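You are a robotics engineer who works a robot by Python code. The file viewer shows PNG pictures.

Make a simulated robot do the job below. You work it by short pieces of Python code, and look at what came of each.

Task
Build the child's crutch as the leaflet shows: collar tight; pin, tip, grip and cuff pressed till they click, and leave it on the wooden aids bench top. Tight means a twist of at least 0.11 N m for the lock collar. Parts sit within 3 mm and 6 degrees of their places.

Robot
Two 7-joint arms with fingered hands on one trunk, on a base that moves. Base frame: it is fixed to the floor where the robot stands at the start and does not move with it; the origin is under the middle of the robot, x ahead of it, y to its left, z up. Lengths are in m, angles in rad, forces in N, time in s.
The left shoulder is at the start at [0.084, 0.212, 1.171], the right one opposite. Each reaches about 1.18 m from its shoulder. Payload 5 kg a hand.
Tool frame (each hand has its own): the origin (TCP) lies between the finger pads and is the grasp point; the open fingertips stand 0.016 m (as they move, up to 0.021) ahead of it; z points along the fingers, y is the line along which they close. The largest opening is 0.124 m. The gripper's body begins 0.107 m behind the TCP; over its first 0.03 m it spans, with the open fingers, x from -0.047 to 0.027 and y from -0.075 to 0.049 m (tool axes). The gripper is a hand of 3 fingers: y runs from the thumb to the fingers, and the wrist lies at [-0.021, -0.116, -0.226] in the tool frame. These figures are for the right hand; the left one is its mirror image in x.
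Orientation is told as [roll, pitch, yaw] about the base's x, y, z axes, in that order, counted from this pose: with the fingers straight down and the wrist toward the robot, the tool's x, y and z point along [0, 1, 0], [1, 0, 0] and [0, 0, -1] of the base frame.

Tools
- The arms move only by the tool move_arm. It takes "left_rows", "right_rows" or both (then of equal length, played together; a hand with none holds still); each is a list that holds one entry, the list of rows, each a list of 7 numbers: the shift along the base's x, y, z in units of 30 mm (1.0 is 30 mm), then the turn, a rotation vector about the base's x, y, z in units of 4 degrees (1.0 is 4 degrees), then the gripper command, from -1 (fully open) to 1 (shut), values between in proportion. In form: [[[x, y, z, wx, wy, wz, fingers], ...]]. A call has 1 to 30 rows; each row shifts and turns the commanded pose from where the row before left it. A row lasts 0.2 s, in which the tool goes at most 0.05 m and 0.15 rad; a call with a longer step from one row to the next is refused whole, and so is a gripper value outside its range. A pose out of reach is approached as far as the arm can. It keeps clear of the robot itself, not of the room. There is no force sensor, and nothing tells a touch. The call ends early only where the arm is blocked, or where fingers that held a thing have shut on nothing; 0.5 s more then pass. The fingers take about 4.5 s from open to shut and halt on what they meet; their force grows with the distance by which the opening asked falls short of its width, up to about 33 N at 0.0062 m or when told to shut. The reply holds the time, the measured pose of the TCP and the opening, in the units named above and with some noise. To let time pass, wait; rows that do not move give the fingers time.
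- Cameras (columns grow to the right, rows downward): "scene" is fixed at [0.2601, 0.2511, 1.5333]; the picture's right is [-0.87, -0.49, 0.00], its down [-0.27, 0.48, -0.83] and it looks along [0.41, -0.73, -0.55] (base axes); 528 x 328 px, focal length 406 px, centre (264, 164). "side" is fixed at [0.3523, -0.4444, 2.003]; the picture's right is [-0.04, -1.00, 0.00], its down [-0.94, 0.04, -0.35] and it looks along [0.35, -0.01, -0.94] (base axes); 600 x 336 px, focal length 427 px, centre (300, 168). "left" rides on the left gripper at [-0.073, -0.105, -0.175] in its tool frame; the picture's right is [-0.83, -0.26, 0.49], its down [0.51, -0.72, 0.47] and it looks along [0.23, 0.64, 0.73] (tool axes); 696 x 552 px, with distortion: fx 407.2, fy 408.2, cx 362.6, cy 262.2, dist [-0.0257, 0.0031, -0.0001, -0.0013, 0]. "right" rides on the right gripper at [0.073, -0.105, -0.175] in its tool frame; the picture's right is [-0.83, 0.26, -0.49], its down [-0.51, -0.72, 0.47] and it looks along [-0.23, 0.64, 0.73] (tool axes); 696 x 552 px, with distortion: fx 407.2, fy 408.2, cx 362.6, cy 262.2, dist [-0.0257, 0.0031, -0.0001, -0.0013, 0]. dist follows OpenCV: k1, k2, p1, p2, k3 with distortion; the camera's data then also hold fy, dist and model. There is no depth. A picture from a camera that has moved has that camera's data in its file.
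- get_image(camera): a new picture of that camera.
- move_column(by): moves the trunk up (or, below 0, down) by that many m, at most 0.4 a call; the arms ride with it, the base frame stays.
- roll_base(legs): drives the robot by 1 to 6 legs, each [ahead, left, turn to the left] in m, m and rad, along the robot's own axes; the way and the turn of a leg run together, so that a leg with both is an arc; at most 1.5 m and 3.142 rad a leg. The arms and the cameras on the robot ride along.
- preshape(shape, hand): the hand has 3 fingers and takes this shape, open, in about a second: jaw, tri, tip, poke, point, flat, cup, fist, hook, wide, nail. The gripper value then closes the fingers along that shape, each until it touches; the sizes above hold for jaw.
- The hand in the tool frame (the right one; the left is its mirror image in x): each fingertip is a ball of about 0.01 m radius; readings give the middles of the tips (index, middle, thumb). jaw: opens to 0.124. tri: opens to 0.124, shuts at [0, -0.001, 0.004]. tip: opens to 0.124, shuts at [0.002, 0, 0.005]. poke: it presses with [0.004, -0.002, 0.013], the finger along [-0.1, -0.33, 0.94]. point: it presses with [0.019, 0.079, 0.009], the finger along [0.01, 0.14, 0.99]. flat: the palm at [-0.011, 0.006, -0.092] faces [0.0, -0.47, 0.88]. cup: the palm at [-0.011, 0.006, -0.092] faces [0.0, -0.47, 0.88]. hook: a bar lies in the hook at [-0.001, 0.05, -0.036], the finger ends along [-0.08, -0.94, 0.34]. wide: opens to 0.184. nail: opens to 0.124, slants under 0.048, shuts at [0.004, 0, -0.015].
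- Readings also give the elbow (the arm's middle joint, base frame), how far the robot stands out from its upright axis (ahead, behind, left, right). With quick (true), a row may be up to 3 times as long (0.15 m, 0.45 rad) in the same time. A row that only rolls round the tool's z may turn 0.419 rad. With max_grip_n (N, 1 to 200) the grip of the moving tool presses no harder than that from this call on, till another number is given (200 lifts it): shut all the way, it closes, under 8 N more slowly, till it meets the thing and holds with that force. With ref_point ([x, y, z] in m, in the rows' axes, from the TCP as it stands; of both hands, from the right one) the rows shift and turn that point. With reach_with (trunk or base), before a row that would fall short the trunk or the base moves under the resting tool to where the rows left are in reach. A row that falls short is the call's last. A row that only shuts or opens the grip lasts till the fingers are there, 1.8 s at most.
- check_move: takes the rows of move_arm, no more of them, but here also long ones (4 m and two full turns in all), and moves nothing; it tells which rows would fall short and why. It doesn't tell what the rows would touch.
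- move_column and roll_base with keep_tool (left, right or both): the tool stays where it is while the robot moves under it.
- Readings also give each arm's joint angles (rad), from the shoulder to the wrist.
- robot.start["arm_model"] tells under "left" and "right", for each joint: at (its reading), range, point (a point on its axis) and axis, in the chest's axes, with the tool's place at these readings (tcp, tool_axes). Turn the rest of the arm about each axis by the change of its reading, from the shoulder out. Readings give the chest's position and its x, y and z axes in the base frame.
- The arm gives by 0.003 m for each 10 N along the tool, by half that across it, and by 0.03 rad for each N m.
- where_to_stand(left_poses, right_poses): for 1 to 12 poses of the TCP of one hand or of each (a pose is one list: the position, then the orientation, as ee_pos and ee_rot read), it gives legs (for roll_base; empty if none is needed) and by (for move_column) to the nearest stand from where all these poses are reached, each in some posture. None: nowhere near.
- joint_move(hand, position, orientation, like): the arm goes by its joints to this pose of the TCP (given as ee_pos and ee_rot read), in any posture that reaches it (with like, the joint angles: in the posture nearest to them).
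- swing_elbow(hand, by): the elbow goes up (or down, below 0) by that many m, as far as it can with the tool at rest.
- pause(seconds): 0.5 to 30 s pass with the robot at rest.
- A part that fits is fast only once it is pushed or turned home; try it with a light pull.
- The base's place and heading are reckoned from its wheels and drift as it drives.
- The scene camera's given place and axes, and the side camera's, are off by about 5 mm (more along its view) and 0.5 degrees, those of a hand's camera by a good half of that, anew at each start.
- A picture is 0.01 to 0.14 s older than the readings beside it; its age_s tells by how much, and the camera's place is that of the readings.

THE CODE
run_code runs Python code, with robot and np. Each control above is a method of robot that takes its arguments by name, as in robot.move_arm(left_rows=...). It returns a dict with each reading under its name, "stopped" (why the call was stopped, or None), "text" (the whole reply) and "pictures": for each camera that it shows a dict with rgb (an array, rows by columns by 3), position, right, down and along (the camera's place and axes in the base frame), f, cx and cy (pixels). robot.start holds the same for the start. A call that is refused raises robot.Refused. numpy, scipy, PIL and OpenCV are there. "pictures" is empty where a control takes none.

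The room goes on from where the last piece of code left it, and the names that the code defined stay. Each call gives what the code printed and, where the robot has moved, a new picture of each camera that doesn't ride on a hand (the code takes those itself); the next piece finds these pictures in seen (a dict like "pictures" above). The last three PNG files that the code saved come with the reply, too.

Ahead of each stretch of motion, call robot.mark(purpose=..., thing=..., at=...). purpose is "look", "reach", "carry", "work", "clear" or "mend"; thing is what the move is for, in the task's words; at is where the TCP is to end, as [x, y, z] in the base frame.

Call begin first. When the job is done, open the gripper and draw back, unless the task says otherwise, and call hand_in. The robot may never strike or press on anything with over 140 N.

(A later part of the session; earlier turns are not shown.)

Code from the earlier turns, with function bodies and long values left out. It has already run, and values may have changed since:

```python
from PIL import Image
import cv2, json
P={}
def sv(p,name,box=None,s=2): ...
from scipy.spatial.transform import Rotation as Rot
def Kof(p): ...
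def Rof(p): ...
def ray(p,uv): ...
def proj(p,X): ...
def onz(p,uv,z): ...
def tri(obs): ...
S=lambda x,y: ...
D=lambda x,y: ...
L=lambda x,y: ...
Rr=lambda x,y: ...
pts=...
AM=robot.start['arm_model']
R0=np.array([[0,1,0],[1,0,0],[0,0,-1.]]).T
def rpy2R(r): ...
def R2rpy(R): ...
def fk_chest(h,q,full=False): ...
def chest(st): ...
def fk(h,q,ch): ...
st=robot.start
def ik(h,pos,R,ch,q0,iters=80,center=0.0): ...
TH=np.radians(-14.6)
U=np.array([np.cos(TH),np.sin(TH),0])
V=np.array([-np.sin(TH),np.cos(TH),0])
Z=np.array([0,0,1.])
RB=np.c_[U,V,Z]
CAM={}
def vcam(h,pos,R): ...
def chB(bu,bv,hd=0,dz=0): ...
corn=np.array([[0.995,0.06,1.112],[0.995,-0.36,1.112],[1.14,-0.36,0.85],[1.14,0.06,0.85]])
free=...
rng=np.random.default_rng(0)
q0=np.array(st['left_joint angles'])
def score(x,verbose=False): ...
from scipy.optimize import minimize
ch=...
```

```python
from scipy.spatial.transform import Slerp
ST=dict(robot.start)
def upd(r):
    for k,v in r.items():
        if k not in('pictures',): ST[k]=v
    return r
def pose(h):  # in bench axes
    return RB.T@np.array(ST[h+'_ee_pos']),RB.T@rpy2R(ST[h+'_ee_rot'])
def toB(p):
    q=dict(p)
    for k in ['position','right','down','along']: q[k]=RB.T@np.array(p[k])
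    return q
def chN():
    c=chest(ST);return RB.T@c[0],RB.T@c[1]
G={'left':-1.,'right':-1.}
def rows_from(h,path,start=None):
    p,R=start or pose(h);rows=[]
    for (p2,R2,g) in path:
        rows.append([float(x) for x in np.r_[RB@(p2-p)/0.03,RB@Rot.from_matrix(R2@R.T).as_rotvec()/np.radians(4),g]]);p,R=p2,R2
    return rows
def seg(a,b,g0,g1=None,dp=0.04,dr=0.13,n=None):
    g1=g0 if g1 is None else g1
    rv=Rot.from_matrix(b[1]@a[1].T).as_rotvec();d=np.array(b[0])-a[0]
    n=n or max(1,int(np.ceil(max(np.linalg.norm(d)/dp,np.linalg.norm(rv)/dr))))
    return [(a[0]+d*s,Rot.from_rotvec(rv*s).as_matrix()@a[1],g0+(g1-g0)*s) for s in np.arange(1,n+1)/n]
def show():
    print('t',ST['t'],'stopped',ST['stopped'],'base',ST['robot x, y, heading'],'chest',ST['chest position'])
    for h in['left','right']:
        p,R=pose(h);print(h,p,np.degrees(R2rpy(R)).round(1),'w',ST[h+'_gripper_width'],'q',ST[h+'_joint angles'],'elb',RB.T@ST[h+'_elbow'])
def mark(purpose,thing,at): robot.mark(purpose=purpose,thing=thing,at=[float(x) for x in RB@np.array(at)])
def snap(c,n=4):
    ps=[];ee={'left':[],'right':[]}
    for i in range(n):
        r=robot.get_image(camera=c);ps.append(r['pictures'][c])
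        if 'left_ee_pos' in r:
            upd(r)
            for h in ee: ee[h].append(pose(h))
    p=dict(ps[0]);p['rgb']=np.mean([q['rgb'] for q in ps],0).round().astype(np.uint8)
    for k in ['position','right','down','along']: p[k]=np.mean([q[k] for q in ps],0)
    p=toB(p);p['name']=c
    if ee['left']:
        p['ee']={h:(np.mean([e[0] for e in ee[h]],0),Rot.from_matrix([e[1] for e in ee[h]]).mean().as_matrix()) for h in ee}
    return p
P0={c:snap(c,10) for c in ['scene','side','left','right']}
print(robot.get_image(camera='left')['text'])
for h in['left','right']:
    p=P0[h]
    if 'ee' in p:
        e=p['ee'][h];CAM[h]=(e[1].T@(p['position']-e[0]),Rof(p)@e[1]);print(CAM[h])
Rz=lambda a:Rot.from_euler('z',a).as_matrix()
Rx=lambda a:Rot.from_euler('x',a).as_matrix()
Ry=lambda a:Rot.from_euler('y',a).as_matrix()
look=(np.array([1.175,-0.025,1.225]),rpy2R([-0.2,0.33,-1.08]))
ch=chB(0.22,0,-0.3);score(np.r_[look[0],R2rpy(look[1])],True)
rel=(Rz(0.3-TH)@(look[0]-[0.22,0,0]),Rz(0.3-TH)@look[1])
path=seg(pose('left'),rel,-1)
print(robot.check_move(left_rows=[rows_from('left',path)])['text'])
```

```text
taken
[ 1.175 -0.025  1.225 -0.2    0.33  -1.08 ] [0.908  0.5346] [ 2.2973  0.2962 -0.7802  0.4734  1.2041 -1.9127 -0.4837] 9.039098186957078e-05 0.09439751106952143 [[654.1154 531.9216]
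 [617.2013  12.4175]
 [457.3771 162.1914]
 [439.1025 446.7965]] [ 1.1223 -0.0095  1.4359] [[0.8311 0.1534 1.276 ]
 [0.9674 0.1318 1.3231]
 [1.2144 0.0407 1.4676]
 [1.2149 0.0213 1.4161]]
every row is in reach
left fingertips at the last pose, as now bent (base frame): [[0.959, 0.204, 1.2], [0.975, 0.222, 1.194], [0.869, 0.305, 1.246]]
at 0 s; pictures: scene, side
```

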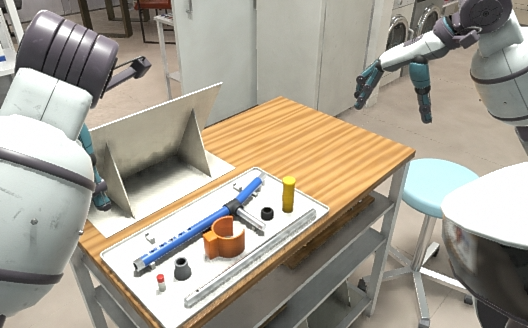

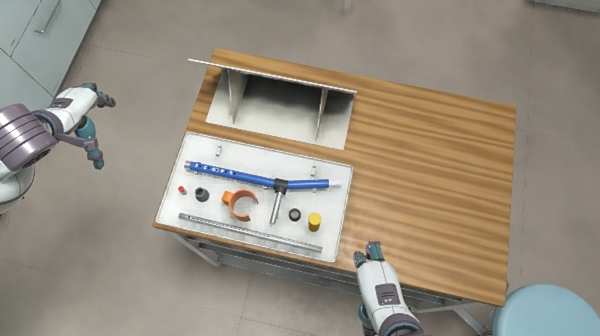

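```python
mark('look','leaflet',look[0])
upd(robot.move_arm(left_rows=[rows_from('left',path)]));show()
P1={'left':snap('left',4)}
upd(robot.roll_base(legs=[[0.223,0.005,-0.555]]));show()
P2={c:snap(c,10) for c in ['scene','side','left','right']}
sv(P2['left'],'left.png',s=2);sv(P2['right'],'right.png',s=1.5)
print([robot.get_image(camera='left')['pictures']['left']['position'] for i in range(5)])
```

```text
t 2.4 stopped None base [-0.0, 0.0005, 0.002] chest [0.0673, -0.0004, 1.182]
left [0.8227 0.4808 1.2254] [-11.9  18.9 -30. ] w 0.124 q [2.313, 0.318, -0.89, 0.485, 1.316, -1.89, -0.464] elb [0.4342 0.4597 1.2819]
right [ 0.5392 -0.4504  1.1567] [ 0.  -0.1 14.6] w 0.1236 q [0.195, 1.176, 1.272, 2.197, 1.534, -1.88, 0.26] elb [ 0.2059 -0.6357  1.0253]
t 4.8 stopped None base [0.2135, -0.0552, -0.556] chest [0.2675, -0.0921, 1.1818]
left [ 1.1706 -0.0277  1.2233] [-11.4  19.  -61.7] w 0.124 q [2.311, 0.319, -0.89, 0.492, 1.314, -1.888, -0.461] elb [0.8288 0.1585 1.2799]
right [ 0.4385 -0.6698  1.1557] [ -0.1   0.1 -17.2] w 0.1236 q [0.197, 1.176, 1.272, 2.197, 1.534, -1.88, 0.26] elb [ 0.0572 -0.6497  1.0254]
[array([ 1.0817, -0.2936,  1.4342]), array([ 1.0817, -0.2936,  1.4342]), array([ 1.0817, -0.2936,  1.4342]), array([ 1.0817, -0.2936,  1.4342]), array([ 1.0817, -0.2936,  1.4342])]
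at 5 s; pictures: scene, side, left.png, right.png
```

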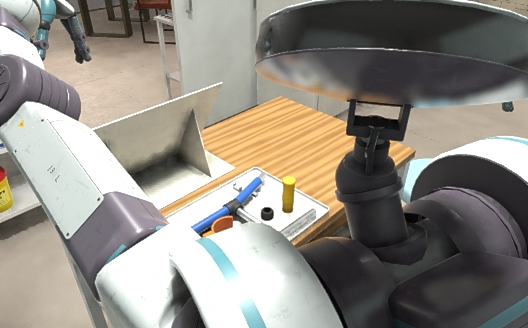

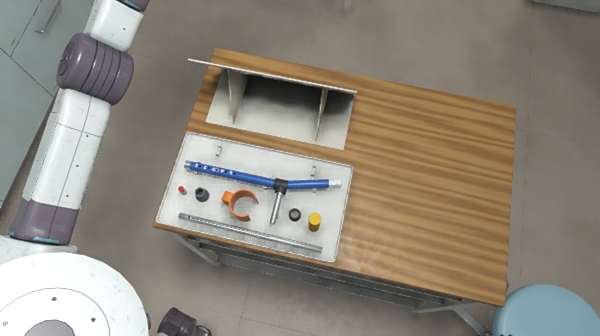

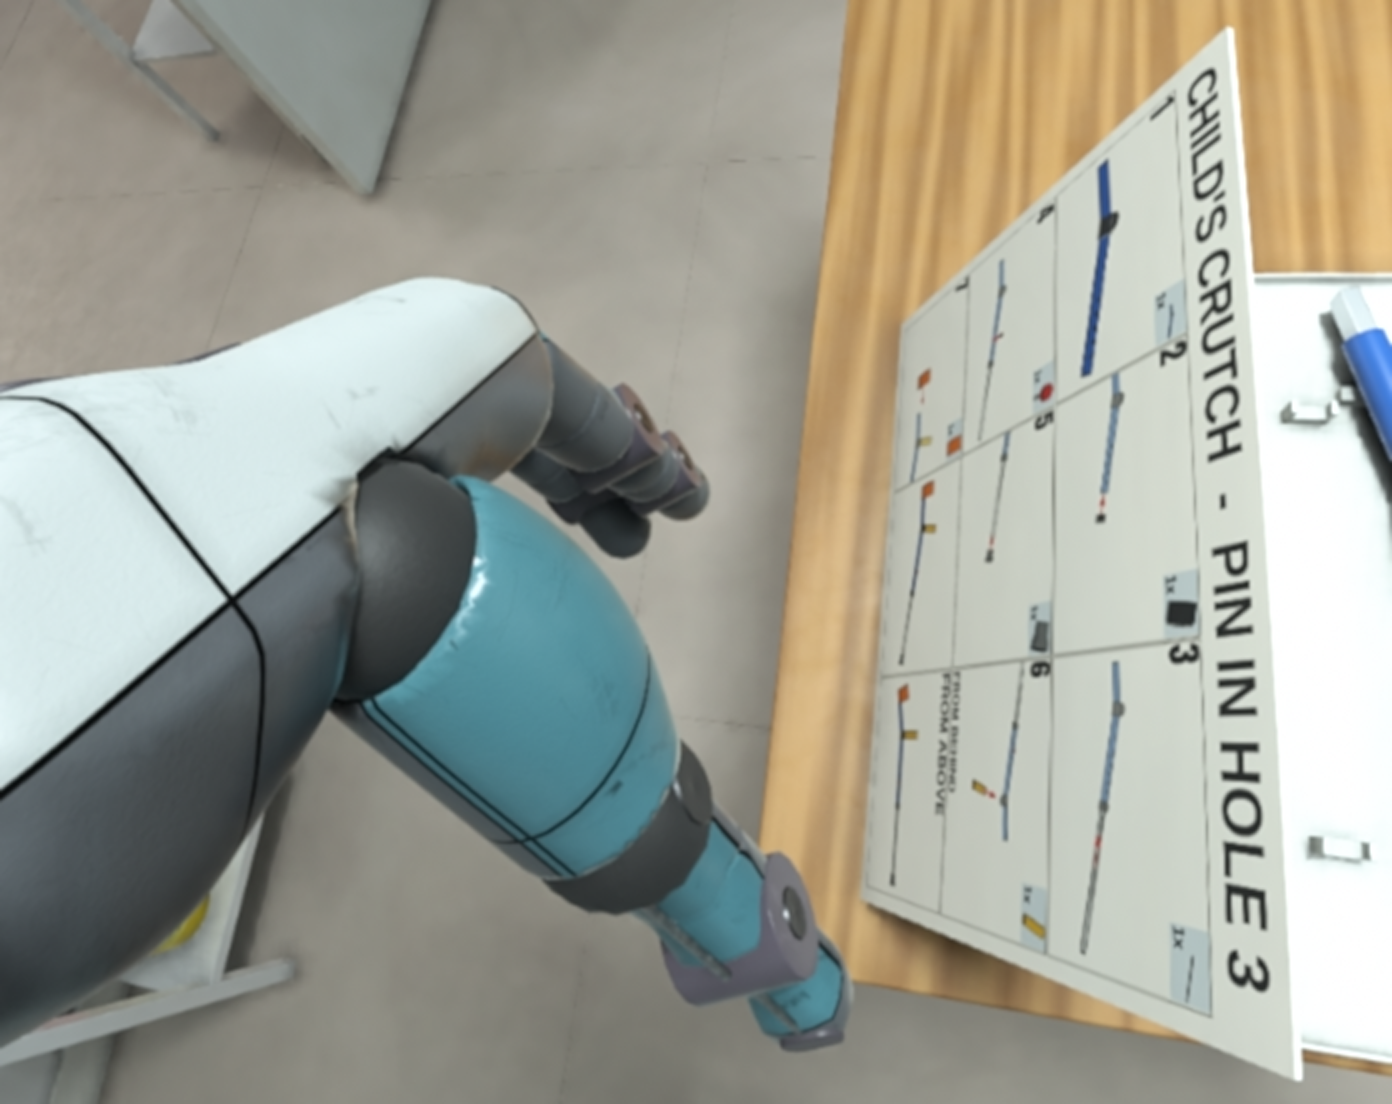

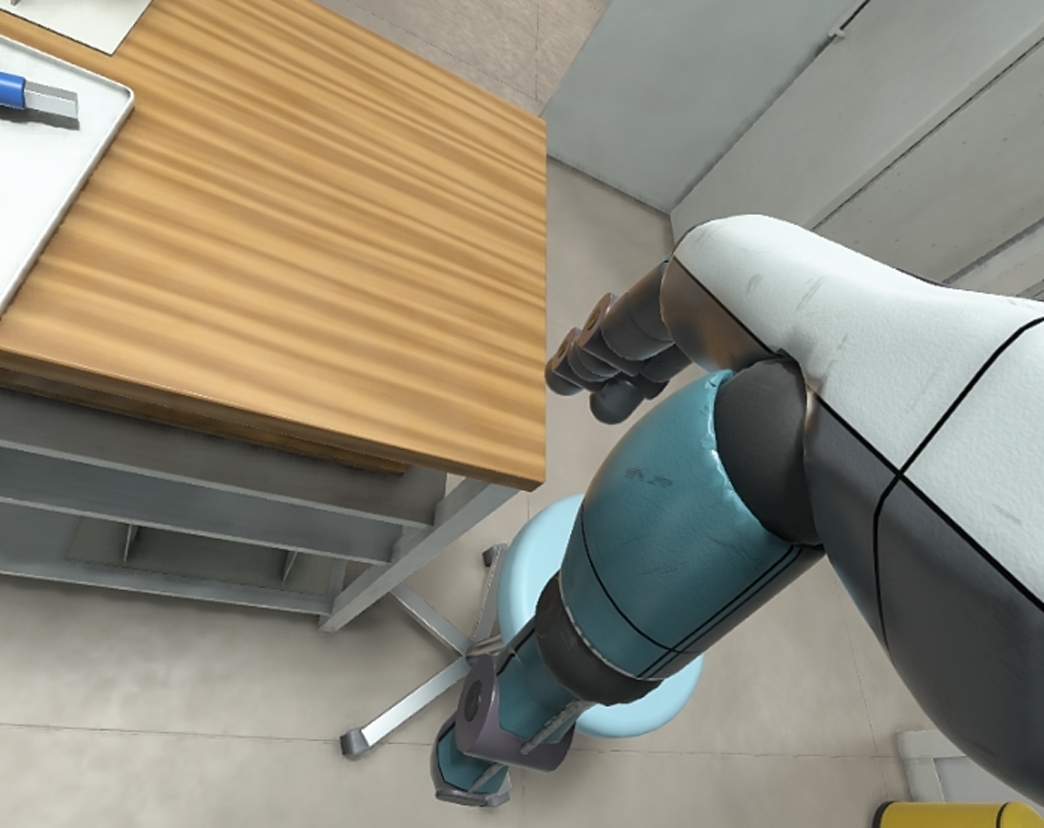

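```python
p=P2['left'];K=Kof(p)
src=cv2.undistortPoints(np.array([[[1227,29]],[[1294,1078]],[[862,901]],[[901,324]]],float)/2,K,p['dist'],P=K)[:,0]
W,H=1680,1188
Hm=cv2.getPerspectiveTransform(np.float32([[0,0],[W,0],[W,H],[0,H]]),np.float32(src))
gx,gy=np.meshgrid(np.arange(W),np.arange(H));g=np.stack([gx,gy,np.ones_like(gx)],-1)@(np.linalg.inv(K)@Hm).T
uv=cv2.projectPoints(g.reshape(-1,3),np.zeros(3),np.zeros(3),K,p['dist'])[0].reshape(H,W,2).astype(np.float32)
a=p['rgb'].astype(np.float32);a=np.clip(a+1.2*(a-cv2.GaussianBlur(a,(0,0),1.0)),0,255).astype(np.uint8)
Image.fromarray(cv2.remap(a,uv[...,0],uv[...,1],cv2.INTER_CUBIC)).save('leaflet.png')
```

```text
at 5 s; pictures: leaflet.png
```

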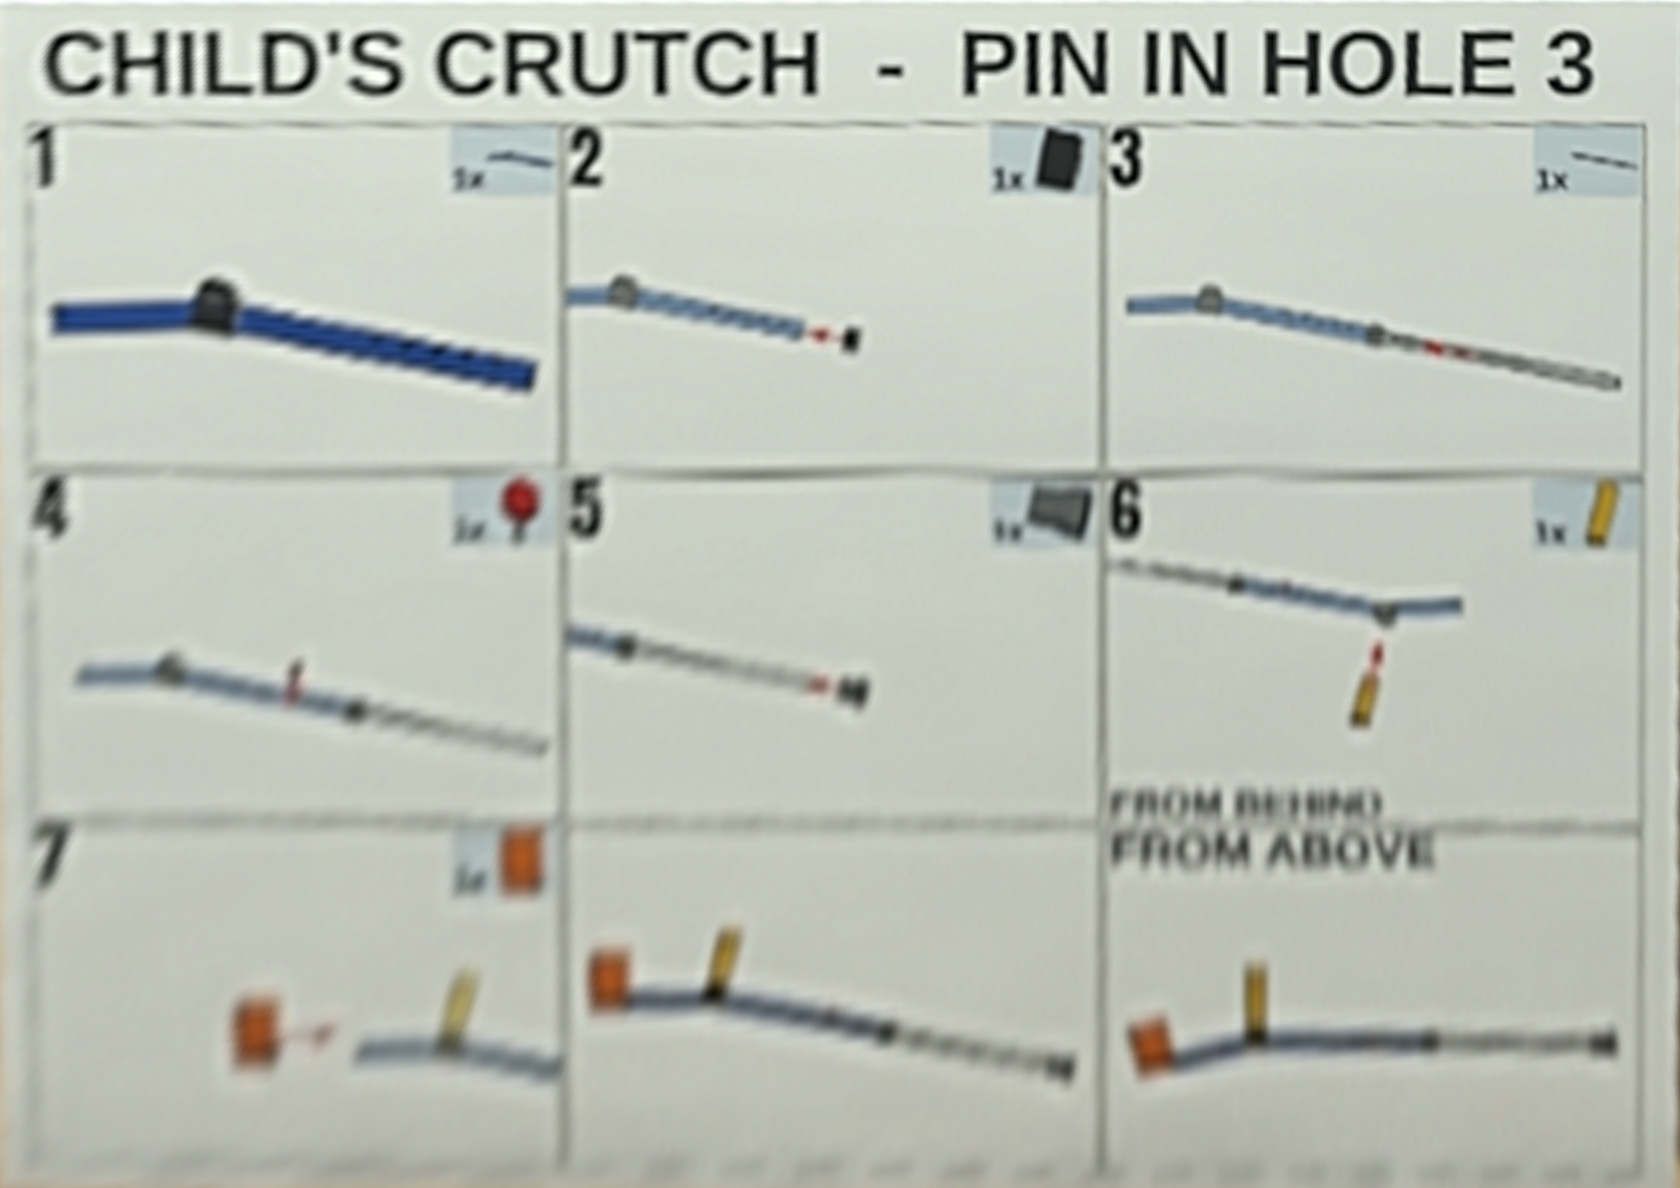

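```python
def orth(M):
    u,s,vt=np.linalg.svd(M);return u@vt
Mr=np.diag([-1,1,1.]);Ml=orth((CAM['left'][1]+Mr@CAM['right'][1]@Mr)/2)
CAM0={'left':(np.array([-0.073,-0.105,-0.175]),Ml),'right':(np.array([0.073,-0.105,-0.175]),Mr@Ml@Mr)}
print(CAM['left'][0],CAM['right'][0])
for h in ['left','right']:
    e=pose(h);print(e[1].T@(P2[h]['position']-e[0]),Rot.from_matrix(Rof(P2[h])@e[1]@CAM0[h][1].T).as_rotvec())
CAM=dict(CAM0)
KP={k:RB.T@tri(o)[0] for k,o in pts.items()}
KP['thread']=np.array([0.803,0.075,0.875]);KP['peg']=np.array([0.84,-0.38,0.875]);KP['lowR']=np.array([0.66,-0.365,0.86])
def prev(h,pos,R,keys=['pin','tip','grip','collar','h1','h3','lowhole','lowR','thread','peg']):
    c=vcam(h,np.array(pos),R);print(h,pos,{k:tuple(proj(c,KP[k]).astype(int).tolist()) for k in keys})
D2=np.radians
prev('left',[0.8,-0.03,1.17],rpy2R(D2([0,15,-30])))
prev('left',[0.76,-0.1,1.1],rpy2R(D2([0,10,-20])))
prev('left',[0.729,-0.263,0.98],rpy2R(D2([0,0,-15])))
prev('right',[0.66,-0.52,1.05],rpy2R(D2([0,0,15])))
prev('right',[0.803,-0.15,0.875],rpy2R(D2([0,0,0])))
prev('right',[0.803,-0.11,0.875],rpy2R(D2([0,0,0])))
prev('right',[0.803,-0.15,0.875],rpy2R(D2([20,0,0])))
c=vcam('left',np.zeros(3),np.eye(3));print(proj(c,ST['left_fingertips']))
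def chk(h,poses,g=-1):
    r=robot.check_move(**{h+'_rows':[rows_from(h,[(np.array(p),R,g) for p,R in poses])]});print(r['text']);return r
r=chk('left',[([0.8,-0.03,1.2],rpy2R(D2([0,15,-30]))),([0.729,-0.263,0.87],rpy2R(D2([0,0,-15]))),([0.7,-0.1,1.0],rpy2R(D2([0,0,-90]))),([0.66,-0.16,0.865],rpy2R(D2([0,0,-180]))),([0.7,0.05,1.0],rpy2R(D2([0,0,-90]))),([0.8,0.3,0.875],rpy2R(D2([0,0,0])))])
print(r.keys())
sv(P1['left'],'left.png',s=1.5)
```

```text
[-0.0755 -0.1048 -0.1756] [ 0.0729 -0.1048 -0.1772]
[-0.0724 -0.1046 -0.1762] [0.0001 0.0012 0.0003]
[ 0.0722 -0.106  -0.1768] [-0.001   0.0012 -0.0017]
left [0.8, -0.03, 1.17] {'pin': (477, 476), 'tip': (502, 433), 'grip': (695, 151), 'collar': (631, 224), 'h1': (434, 407), 'h3': (458, 369), 'lowhole': (560, 487), 'lowR': (745, 173), 'thread': (414, 444), 'peg': (584, 105)}
left [0.76, -0.1, 1.1] {'pin': (369, 528), 'tip': (404, 487), 'grip': (679, 208), 'collar': (601, 280), 'h1': (345, 440), 'h3': (377, 405), 'lowhole': (455, 563), 'lowR': (753, 244), 'thread': (319, 474), 'peg': (580, 135)}
left [0.729, -0.263, 0.98] {'pin': (106, 665), 'tip': (151, 621), 'grip': (483, 318), 'collar': (432, 394), 'h1': (128, 538), 'h3': (168, 503), 'lowhole': (180, 747), 'lowR': (628, 376), 'thread': (102, 573), 'peg': (457, 206)}
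right [0.66, -0.52, 1.05] {'pin': (-169, -89), 'tip': (-122, -50), 'grip': (141, 172), 'collar': (101, 169), 'h1': (-45, -64), 'h3': (-8, -30), 'lowhole': (-235, -29), 'lowR': (120, 295), 'thread': (-80, -85), 'peg': (270, 199)}
right [0.803, -0.15, 0.875] {'pin': (-299, 213), 'tip': (-92, 299), 'grip': (778, 706), 'collar': (518, 584), 'h1': (27, 137), 'h3': (142, 204), 'lowhole': (-431, 558), 'lowR': (651, 824), 'thread': (-94, 88), 'peg': (642, 447)}
right [0.803, -0.11, 0.875] {'pin': (-140, 286), 'tip': (41, 361), 'grip': (835, 728), 'collar': (575, 608), 'h1': (120, 191), 'h3': (225, 251), 'lowhole': (-218, 612), 'lowR': (703, 836), 'thread': (4, 144), 'peg': (677, 467)}
right [0.803, -0.15, 0.875] {'pin': (-154, 321), 'tip': (-38, 357), 'grip': (974, 748), 'collar': (579, 589), 'h1': (52, 225), 'h3': (140, 256), 'lowhole': (-218, 555), 'lowR': (870, 952), 'thread': (-22, 212), 'peg': (760, 417)}
[[345.9235 246.8051]
 [312.6101 265.2751]
 [405.6055 495.7496]]
left hand would fall short: row 6 (row 6: joint 4 at its end (1 is at the shoulder); short by 0.251 m and 1.344 rad; another posture of the arm reaches the last pose; with reach_with the robot looks for a place from which the rows are in reach)
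left fingertips at the last pose, as now bent (base frame): [[0.916, 0.063, 0.872], [0.923, 0.087, 0.871], [0.78, 0.108, 0.874]]
dict_keys(['stopped', 'text', 'left hand would fall short', 'left fingertips at the last pose, as now bent (base frame)', 'pictures'])
at 5 s; pictures: scene, side, left.png
```

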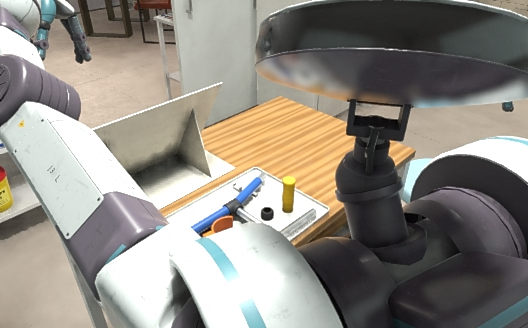

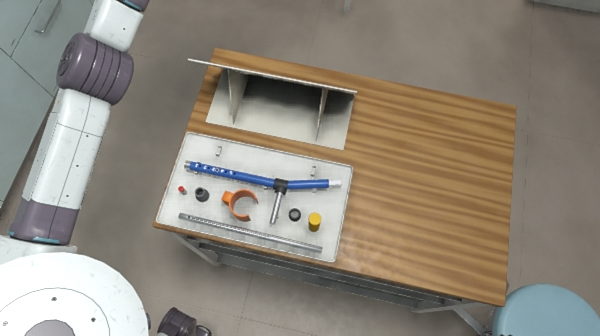

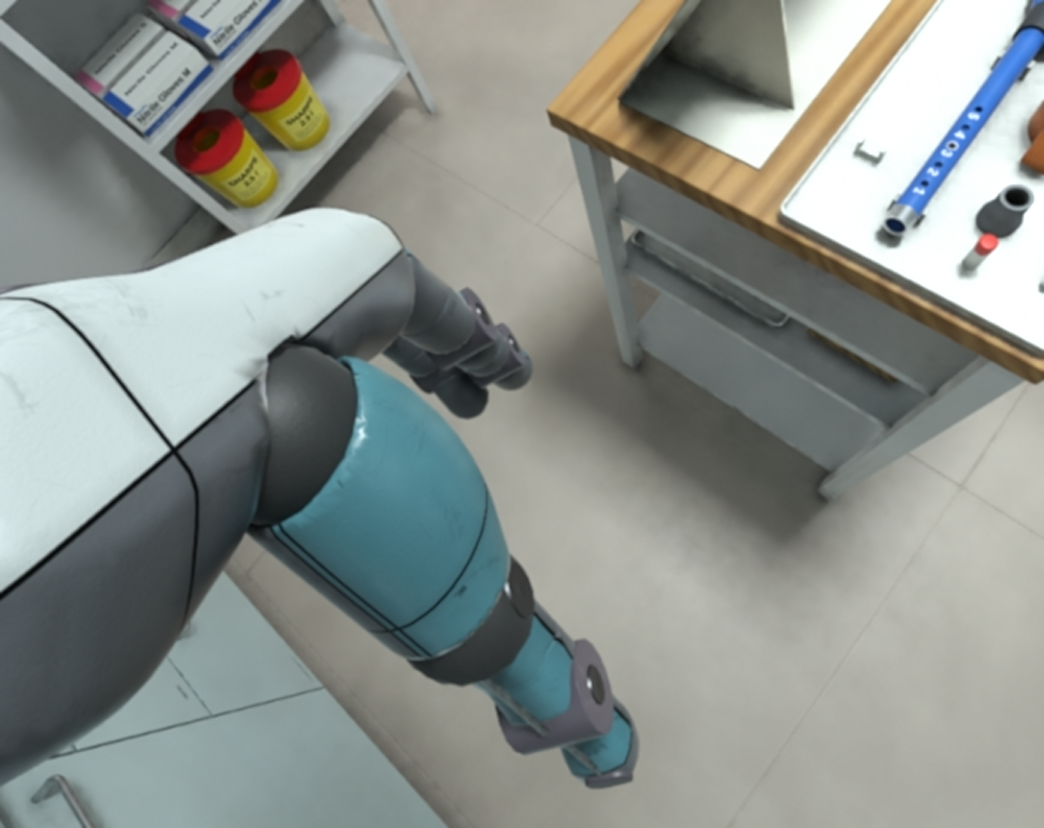

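```python
def Rax(z,y):
    z=np.array(z,float);z/=np.linalg.norm(z);y=np.array(y,float);y-=z*(y@z);y/=np.linalg.norm(y);return np.c_[np.cross(y,z),y,z]
RD=rpy2R([0,0,0])
RF=Ry(D2(20))@Rx(D2(20))@RD
print(RF@np.array([-0.021,-0.116,-0.226]),RF@CAM['right'][0])
keys=[('left','collar',[0.729,-0.263,0.87],RD),('left','tubepick',[0.66,-0.16,0.865],Rz(np.pi)@RD),('left','ins0',[0.8,0.3,0.875],RD),('left','ins1',[0.8,0.15,0.875],RD),
('left','pin',[0.728,0.055,0.89],Rz(-0.4)@RD),('left','pinup',[0.728,0.055,0.95],Rz(-0.4)@RD),('left','tip',[0.73,0.0,0.885],Rx(D2(-70))@RD),('left','tipon',[0.8,0.4,0.875],Rx(D2(20))@RD),('left','hold',[0.8,-0.15,0.875],RD),
('right','frame',[0.8,-0.1,0.875],RF),('right','grip',[0.712,-0.32,0.93],Rz(1.2)@RD),('right','gripon',[0.61,-0.215,0.875],Ry(D2(-50))@Rz(np.pi/2)@RD),('right','gripon2',[0.63,-0.215,0.875],Rz(np.pi/2)@RD),('right','cuff',[0.73,-0.08,0.9],RD),('right','cuffon',[0.8,-0.2,1.0],Rx(D2(90))@RD)]
def best(h,p,R,ch,n=6):
    rg=np.array(AM[h]['range']);b=(-9,None)
    for i in range(n):
        q0=np.array(robot.start[h+'_joint angles']) if i==0 else np.array([1,0.8,0,1.6,0,0,0])+rng.normal(size=7)*[.6,.4,1,.3,1.2,1.2,1.2]
        q,e,mg,pp=ik(h,np.array(p),R,ch,q0,iters=45,center=0.15)
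        s=mg if e<1e-3 else -e
        if s>b[0]: b=(s,q)
    return b
for b in [(0.0,0,0),(0.06,0,0),(0.12,0,0),(0.06,-0.08,0),(0.06,0.0,0.15)]:
    ch=chB(*b);print(b,{k:round(float(best(h,p,R,ch)[0]),2) for h,k,p,R in keys})
q=np.array(st['left_joint angles'])
for q4 in[2.51,2.3,2.1,1.8,1.2]:
    q[3]=q4;pp=fk('left',q,ch)[2];print(q4,np.linalg.norm(pp[5]-pp[1]))
```

```text
[-0.0388 -0.097   0.2325] [-0.0339  0.0087  0.2139]
(0.0, 0, 0) {'collar': 0.4, 'tubepick': 0.35, 'ins0': 0.67, 'ins1': 0.64, 'pin': 0.51, 'pinup': 0.5, 'tip': 0.56, 'tipon': 0.68, 'hold': 0.59, 'frame': 0.65, 'grip': 0.6, 'gripon': 0.13, 'gripon2': 0.58, 'cuff': 0.25, 'cuffon': 0.74}
(0.06, 0, 0) {'collar': 0.44, 'tubepick': 0.36, 'ins0': 0.5, 'ins1': 0.48, 'pin': 0.35, 'pinup': 0.34, 'tip': 0.42, 'tipon': 0.52, 'hold': 0.37, 'frame': 0.64, 'grip': 0.6, 'gripon': 0.0, 'gripon2': 0.42, 'cuff': 0.32, 'cuffon': 0.66}
(0.12, 0, 0) {'collar': 0.27, 'tubepick': 0.37, 'ins0': 0.35, 'ins1': 0.32, 'pin': 0.2, 'pinup': 0.19, 'tip': 0.28, 'tipon': 0.37, 'hold': 0.31, 'frame': 0.52, 'grip': 0.45, 'gripon': -0.04, 'gripon2': 0.28, 'cuff': 0.17, 'cuffon': 0.52}
(0.06, -0.08, 0) {'collar': 0.3, 'tubepick': 0.49, 'ins0': 0.56, 'ins1': 0.48, 'pin': 0.33, 'pinup': 0.32, 'tip': 0.44, 'tipon': 0.59, 'hold': 0.38, 'frame': 0.66, 'grip': 0.53, 'gripon': -0.02, 'gripon2': 0.39, 'cuff': 0.05, 'cuffon': 0.6}
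(0.06, 0.0, 0.15) {'collar': 0.28, 'tubepick': 0.27, 'ins0': 0.59, 'ins1': 0.52, 'pin': 0.44, 'pinup': 0.43, 'tip': 0.5, 'tipon': 0.56, 'hold': 0.49, 'frame': 0.6, 'grip': 0.54, 'gripon': -0.02, 'gripon2': 0.36, 'cuff': 0.24, 'cuffon': 0.6}
2.51 0.35564506738837215
2.3 0.4425724404794446
2.1 0.5209836959640477
1.8 0.6287554436582025
1.2 0.8001151643968624
at 5 s; pictures: none, as the robot has not moved
```

```python
def mv(left=None,right=None,check=True,**kw):
    a={}
    n=max(len(left or []),len(right or []))
    for h,pth in(('left',left),('right',right)):
        if pth:
            pth=list(pth)+[pth[-1]]*(n-len(pth));a[h+'_rows']=[rows_from(h,pth,CMD.get(h))]
    if check:
        r=robot.check_move(**a)
        if 'every row is in reach' not in r['text']: print(r['text']);raise Exception('not in reach')
    r=upd(robot.move_arm(**a,**kw))
    for h,pth in(('left',left),('right',right)):
        if pth:
            G[h]=pth[-1][2];TG[h]=pth[-1][:2];p,R=pose(h)
            print(h,'err mm',((p-pth[-1][0])*1000).round(1),'deg',np.degrees(Rot.from_matrix(R@pth[-1][1].T).as_rotvec()).round(2),'w',ST[h+'_gripper_width'])
    if r['stopped']: print('STOPPED',r['text'])
    return r
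CMD={};TG={}
mark('reach','lock collar',[0.729,-0.263,0.87])
upd(robot.roll_base(legs=[[-0.185,-0.048,0.301]]));show()
P3={c:snap(c,6) for c in ['left','right']}
a=(np.array([0.77,-0.07,1.11]),rpy2R(D2([0,16,-22])));b=(np.array([0.63,-0.5,1.06]),rpy2R(D2([22,8,8])))
prev('left',*a);prev('right',*b)
mv(seg(pose('left'),a,-1,-0.3,n=10),seg(pose('right'),b,-1,-0.3,n=10));show()
P4={c:snap(c,6) for c in ['left','right','scene','side']}
sv(P4['left'],'left.png',s=2);sv(P4['right'],'right.png',s=2)
print(ST['left_fingertips'])
```

```text
t 7.1 stopped None base [0.0205, -0.0288, -0.265] chest [0.0868, -0.0447, 1.1818]
left [0.9477 0.2328 1.2239] [-11.5  19.  -44.6] w 0.124 q [2.311, 0.319, -0.89, 0.494, 1.314, -1.888, -0.459] elb [0.5641 0.3125 1.2793]
right [ 0.4359 -0.5955  1.1555] [-0.1  0.1 -0.1] w 0.1236 q [0.197, 1.176, 1.272, 2.197, 1.534, -1.88, 0.26] elb [ 0.0673 -0.6906  1.0231]
left [ 0.77 -0.07  1.11] {'pin': (399, 489), 'tip': (431, 447), 'grip': (690, 165), 'collar': (610, 239), 'h1': (367, 408), 'h3': (397, 372), 'lowhole': (483, 512), 'lowR': (751, 197), 'thread': (343, 443), 'peg': (583, 96)}
right [ 0.63 -0.5   1.06] {'pin': (-34, 125), 'tip': (-1, 138), 'grip': (213, 230), 'collar': (190, 236), 'h1': (36, 101), 'h3': (67, 114), 'lowhole': (-50, 185), 'lowR': (236, 331), 'thread': (12, 96), 'peg': (329, 207)}
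left err mm [-0.7  0.3 -0.7] deg [ 0.19  0.03 -0.17] w 0.0836
right err mm [-1.7 -0.2 -0.1] deg [-0.23  0.05 -0.19] w 0.0686
t 9.6 stopped None base [0.0204, -0.0288, -0.265] chest [0.085, -0.046, 1.183]
left [ 0.7693 -0.0697  1.1093] [  0.2  16.1 -22.1] w 0.0836 q [2.063, 0.367, -1.082, 1.628, 1.253, -1.789, 0.761] elb [0.5729 0.3283 1.1587]
right [ 0.6283 -0.5002  1.0599] [21.8  8.1  7.8] w 0.0686 q [0.094, 1.543, 0.709, 1.897, 1.847, -1.243, 0.321] elb [ 0.141  -0.7133  1.1673]
[[-0.0083, 0.0519, 0.0052], [0.0147, 0.0505, 0.0051], [0.0002, -0.0499, 0.0044]]
at 10 s; pictures: scene, side, left.png, right.png
```

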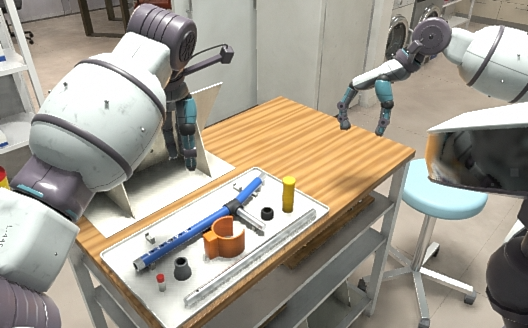

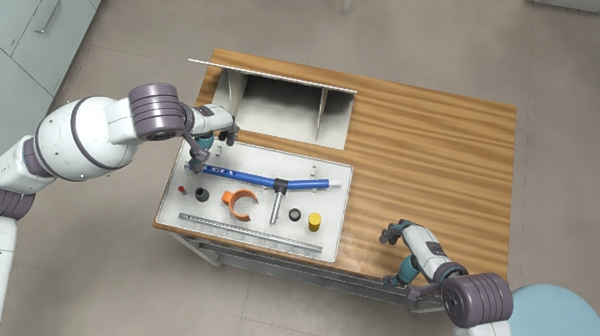

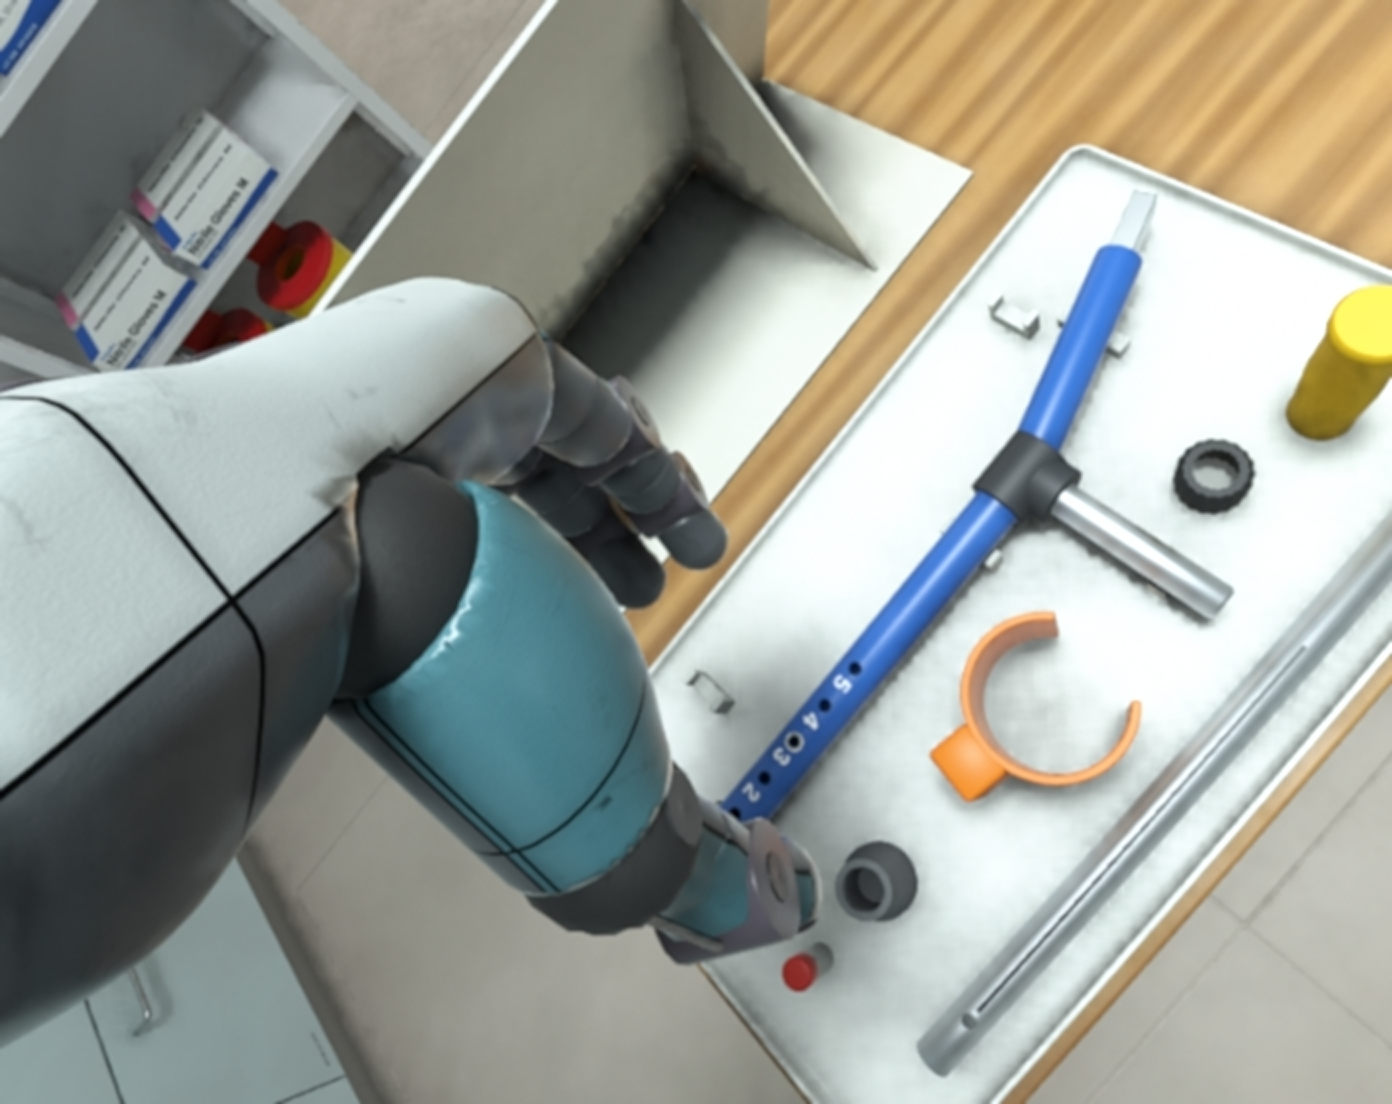

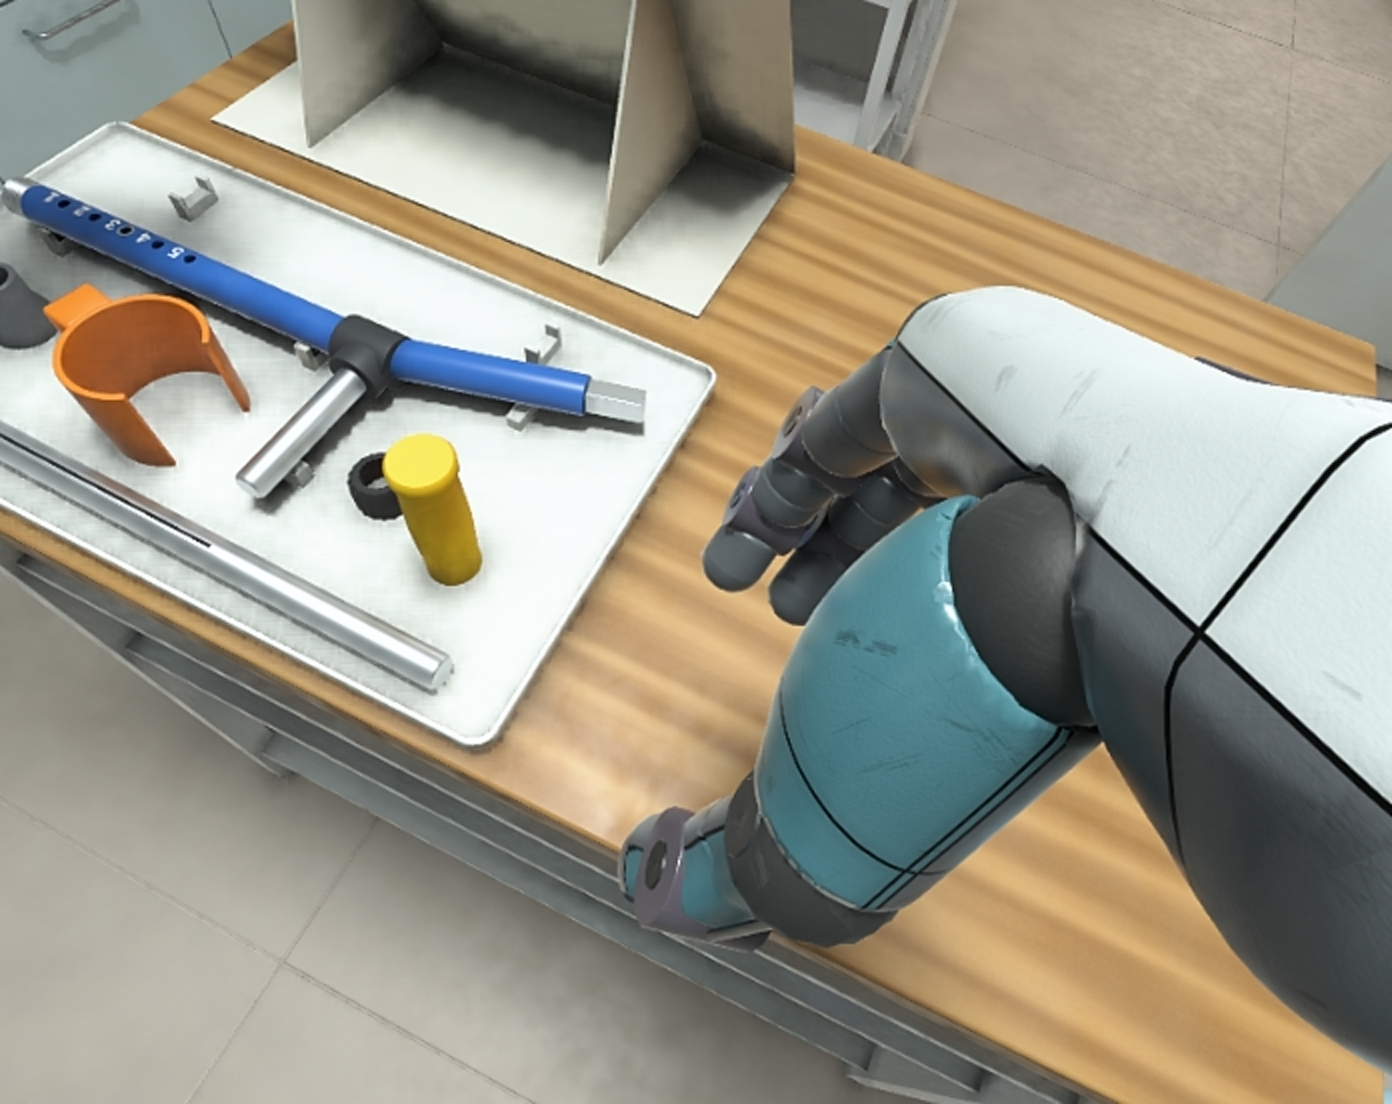

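```python
IM={};OBS=[]
def reg(k,p,stand=2): p['stand']=stand;p['key']=k;IM[k]=p
reg('S',P0['scene'],0);reg('D',P0['side'],0);reg('L0',P0['left'],0);reg('R0',P0['right'],0);reg('L1',P1['left'],0)
reg('L2',P2['left'],1);reg('R2',P2['right'],1);reg('L3',P3['left']);reg('R3',P3['right']);reg('L4',P4['left']);reg('R4',P4['right'])
sv(P3['left'],'left.png',s=2);sv(P3['right'],'right.png',s=2);sv(P0['side'],'side.png',(130,30,530,320),4)
```

```text
at 10 s; pictures: left.png, right.png, side.png
```

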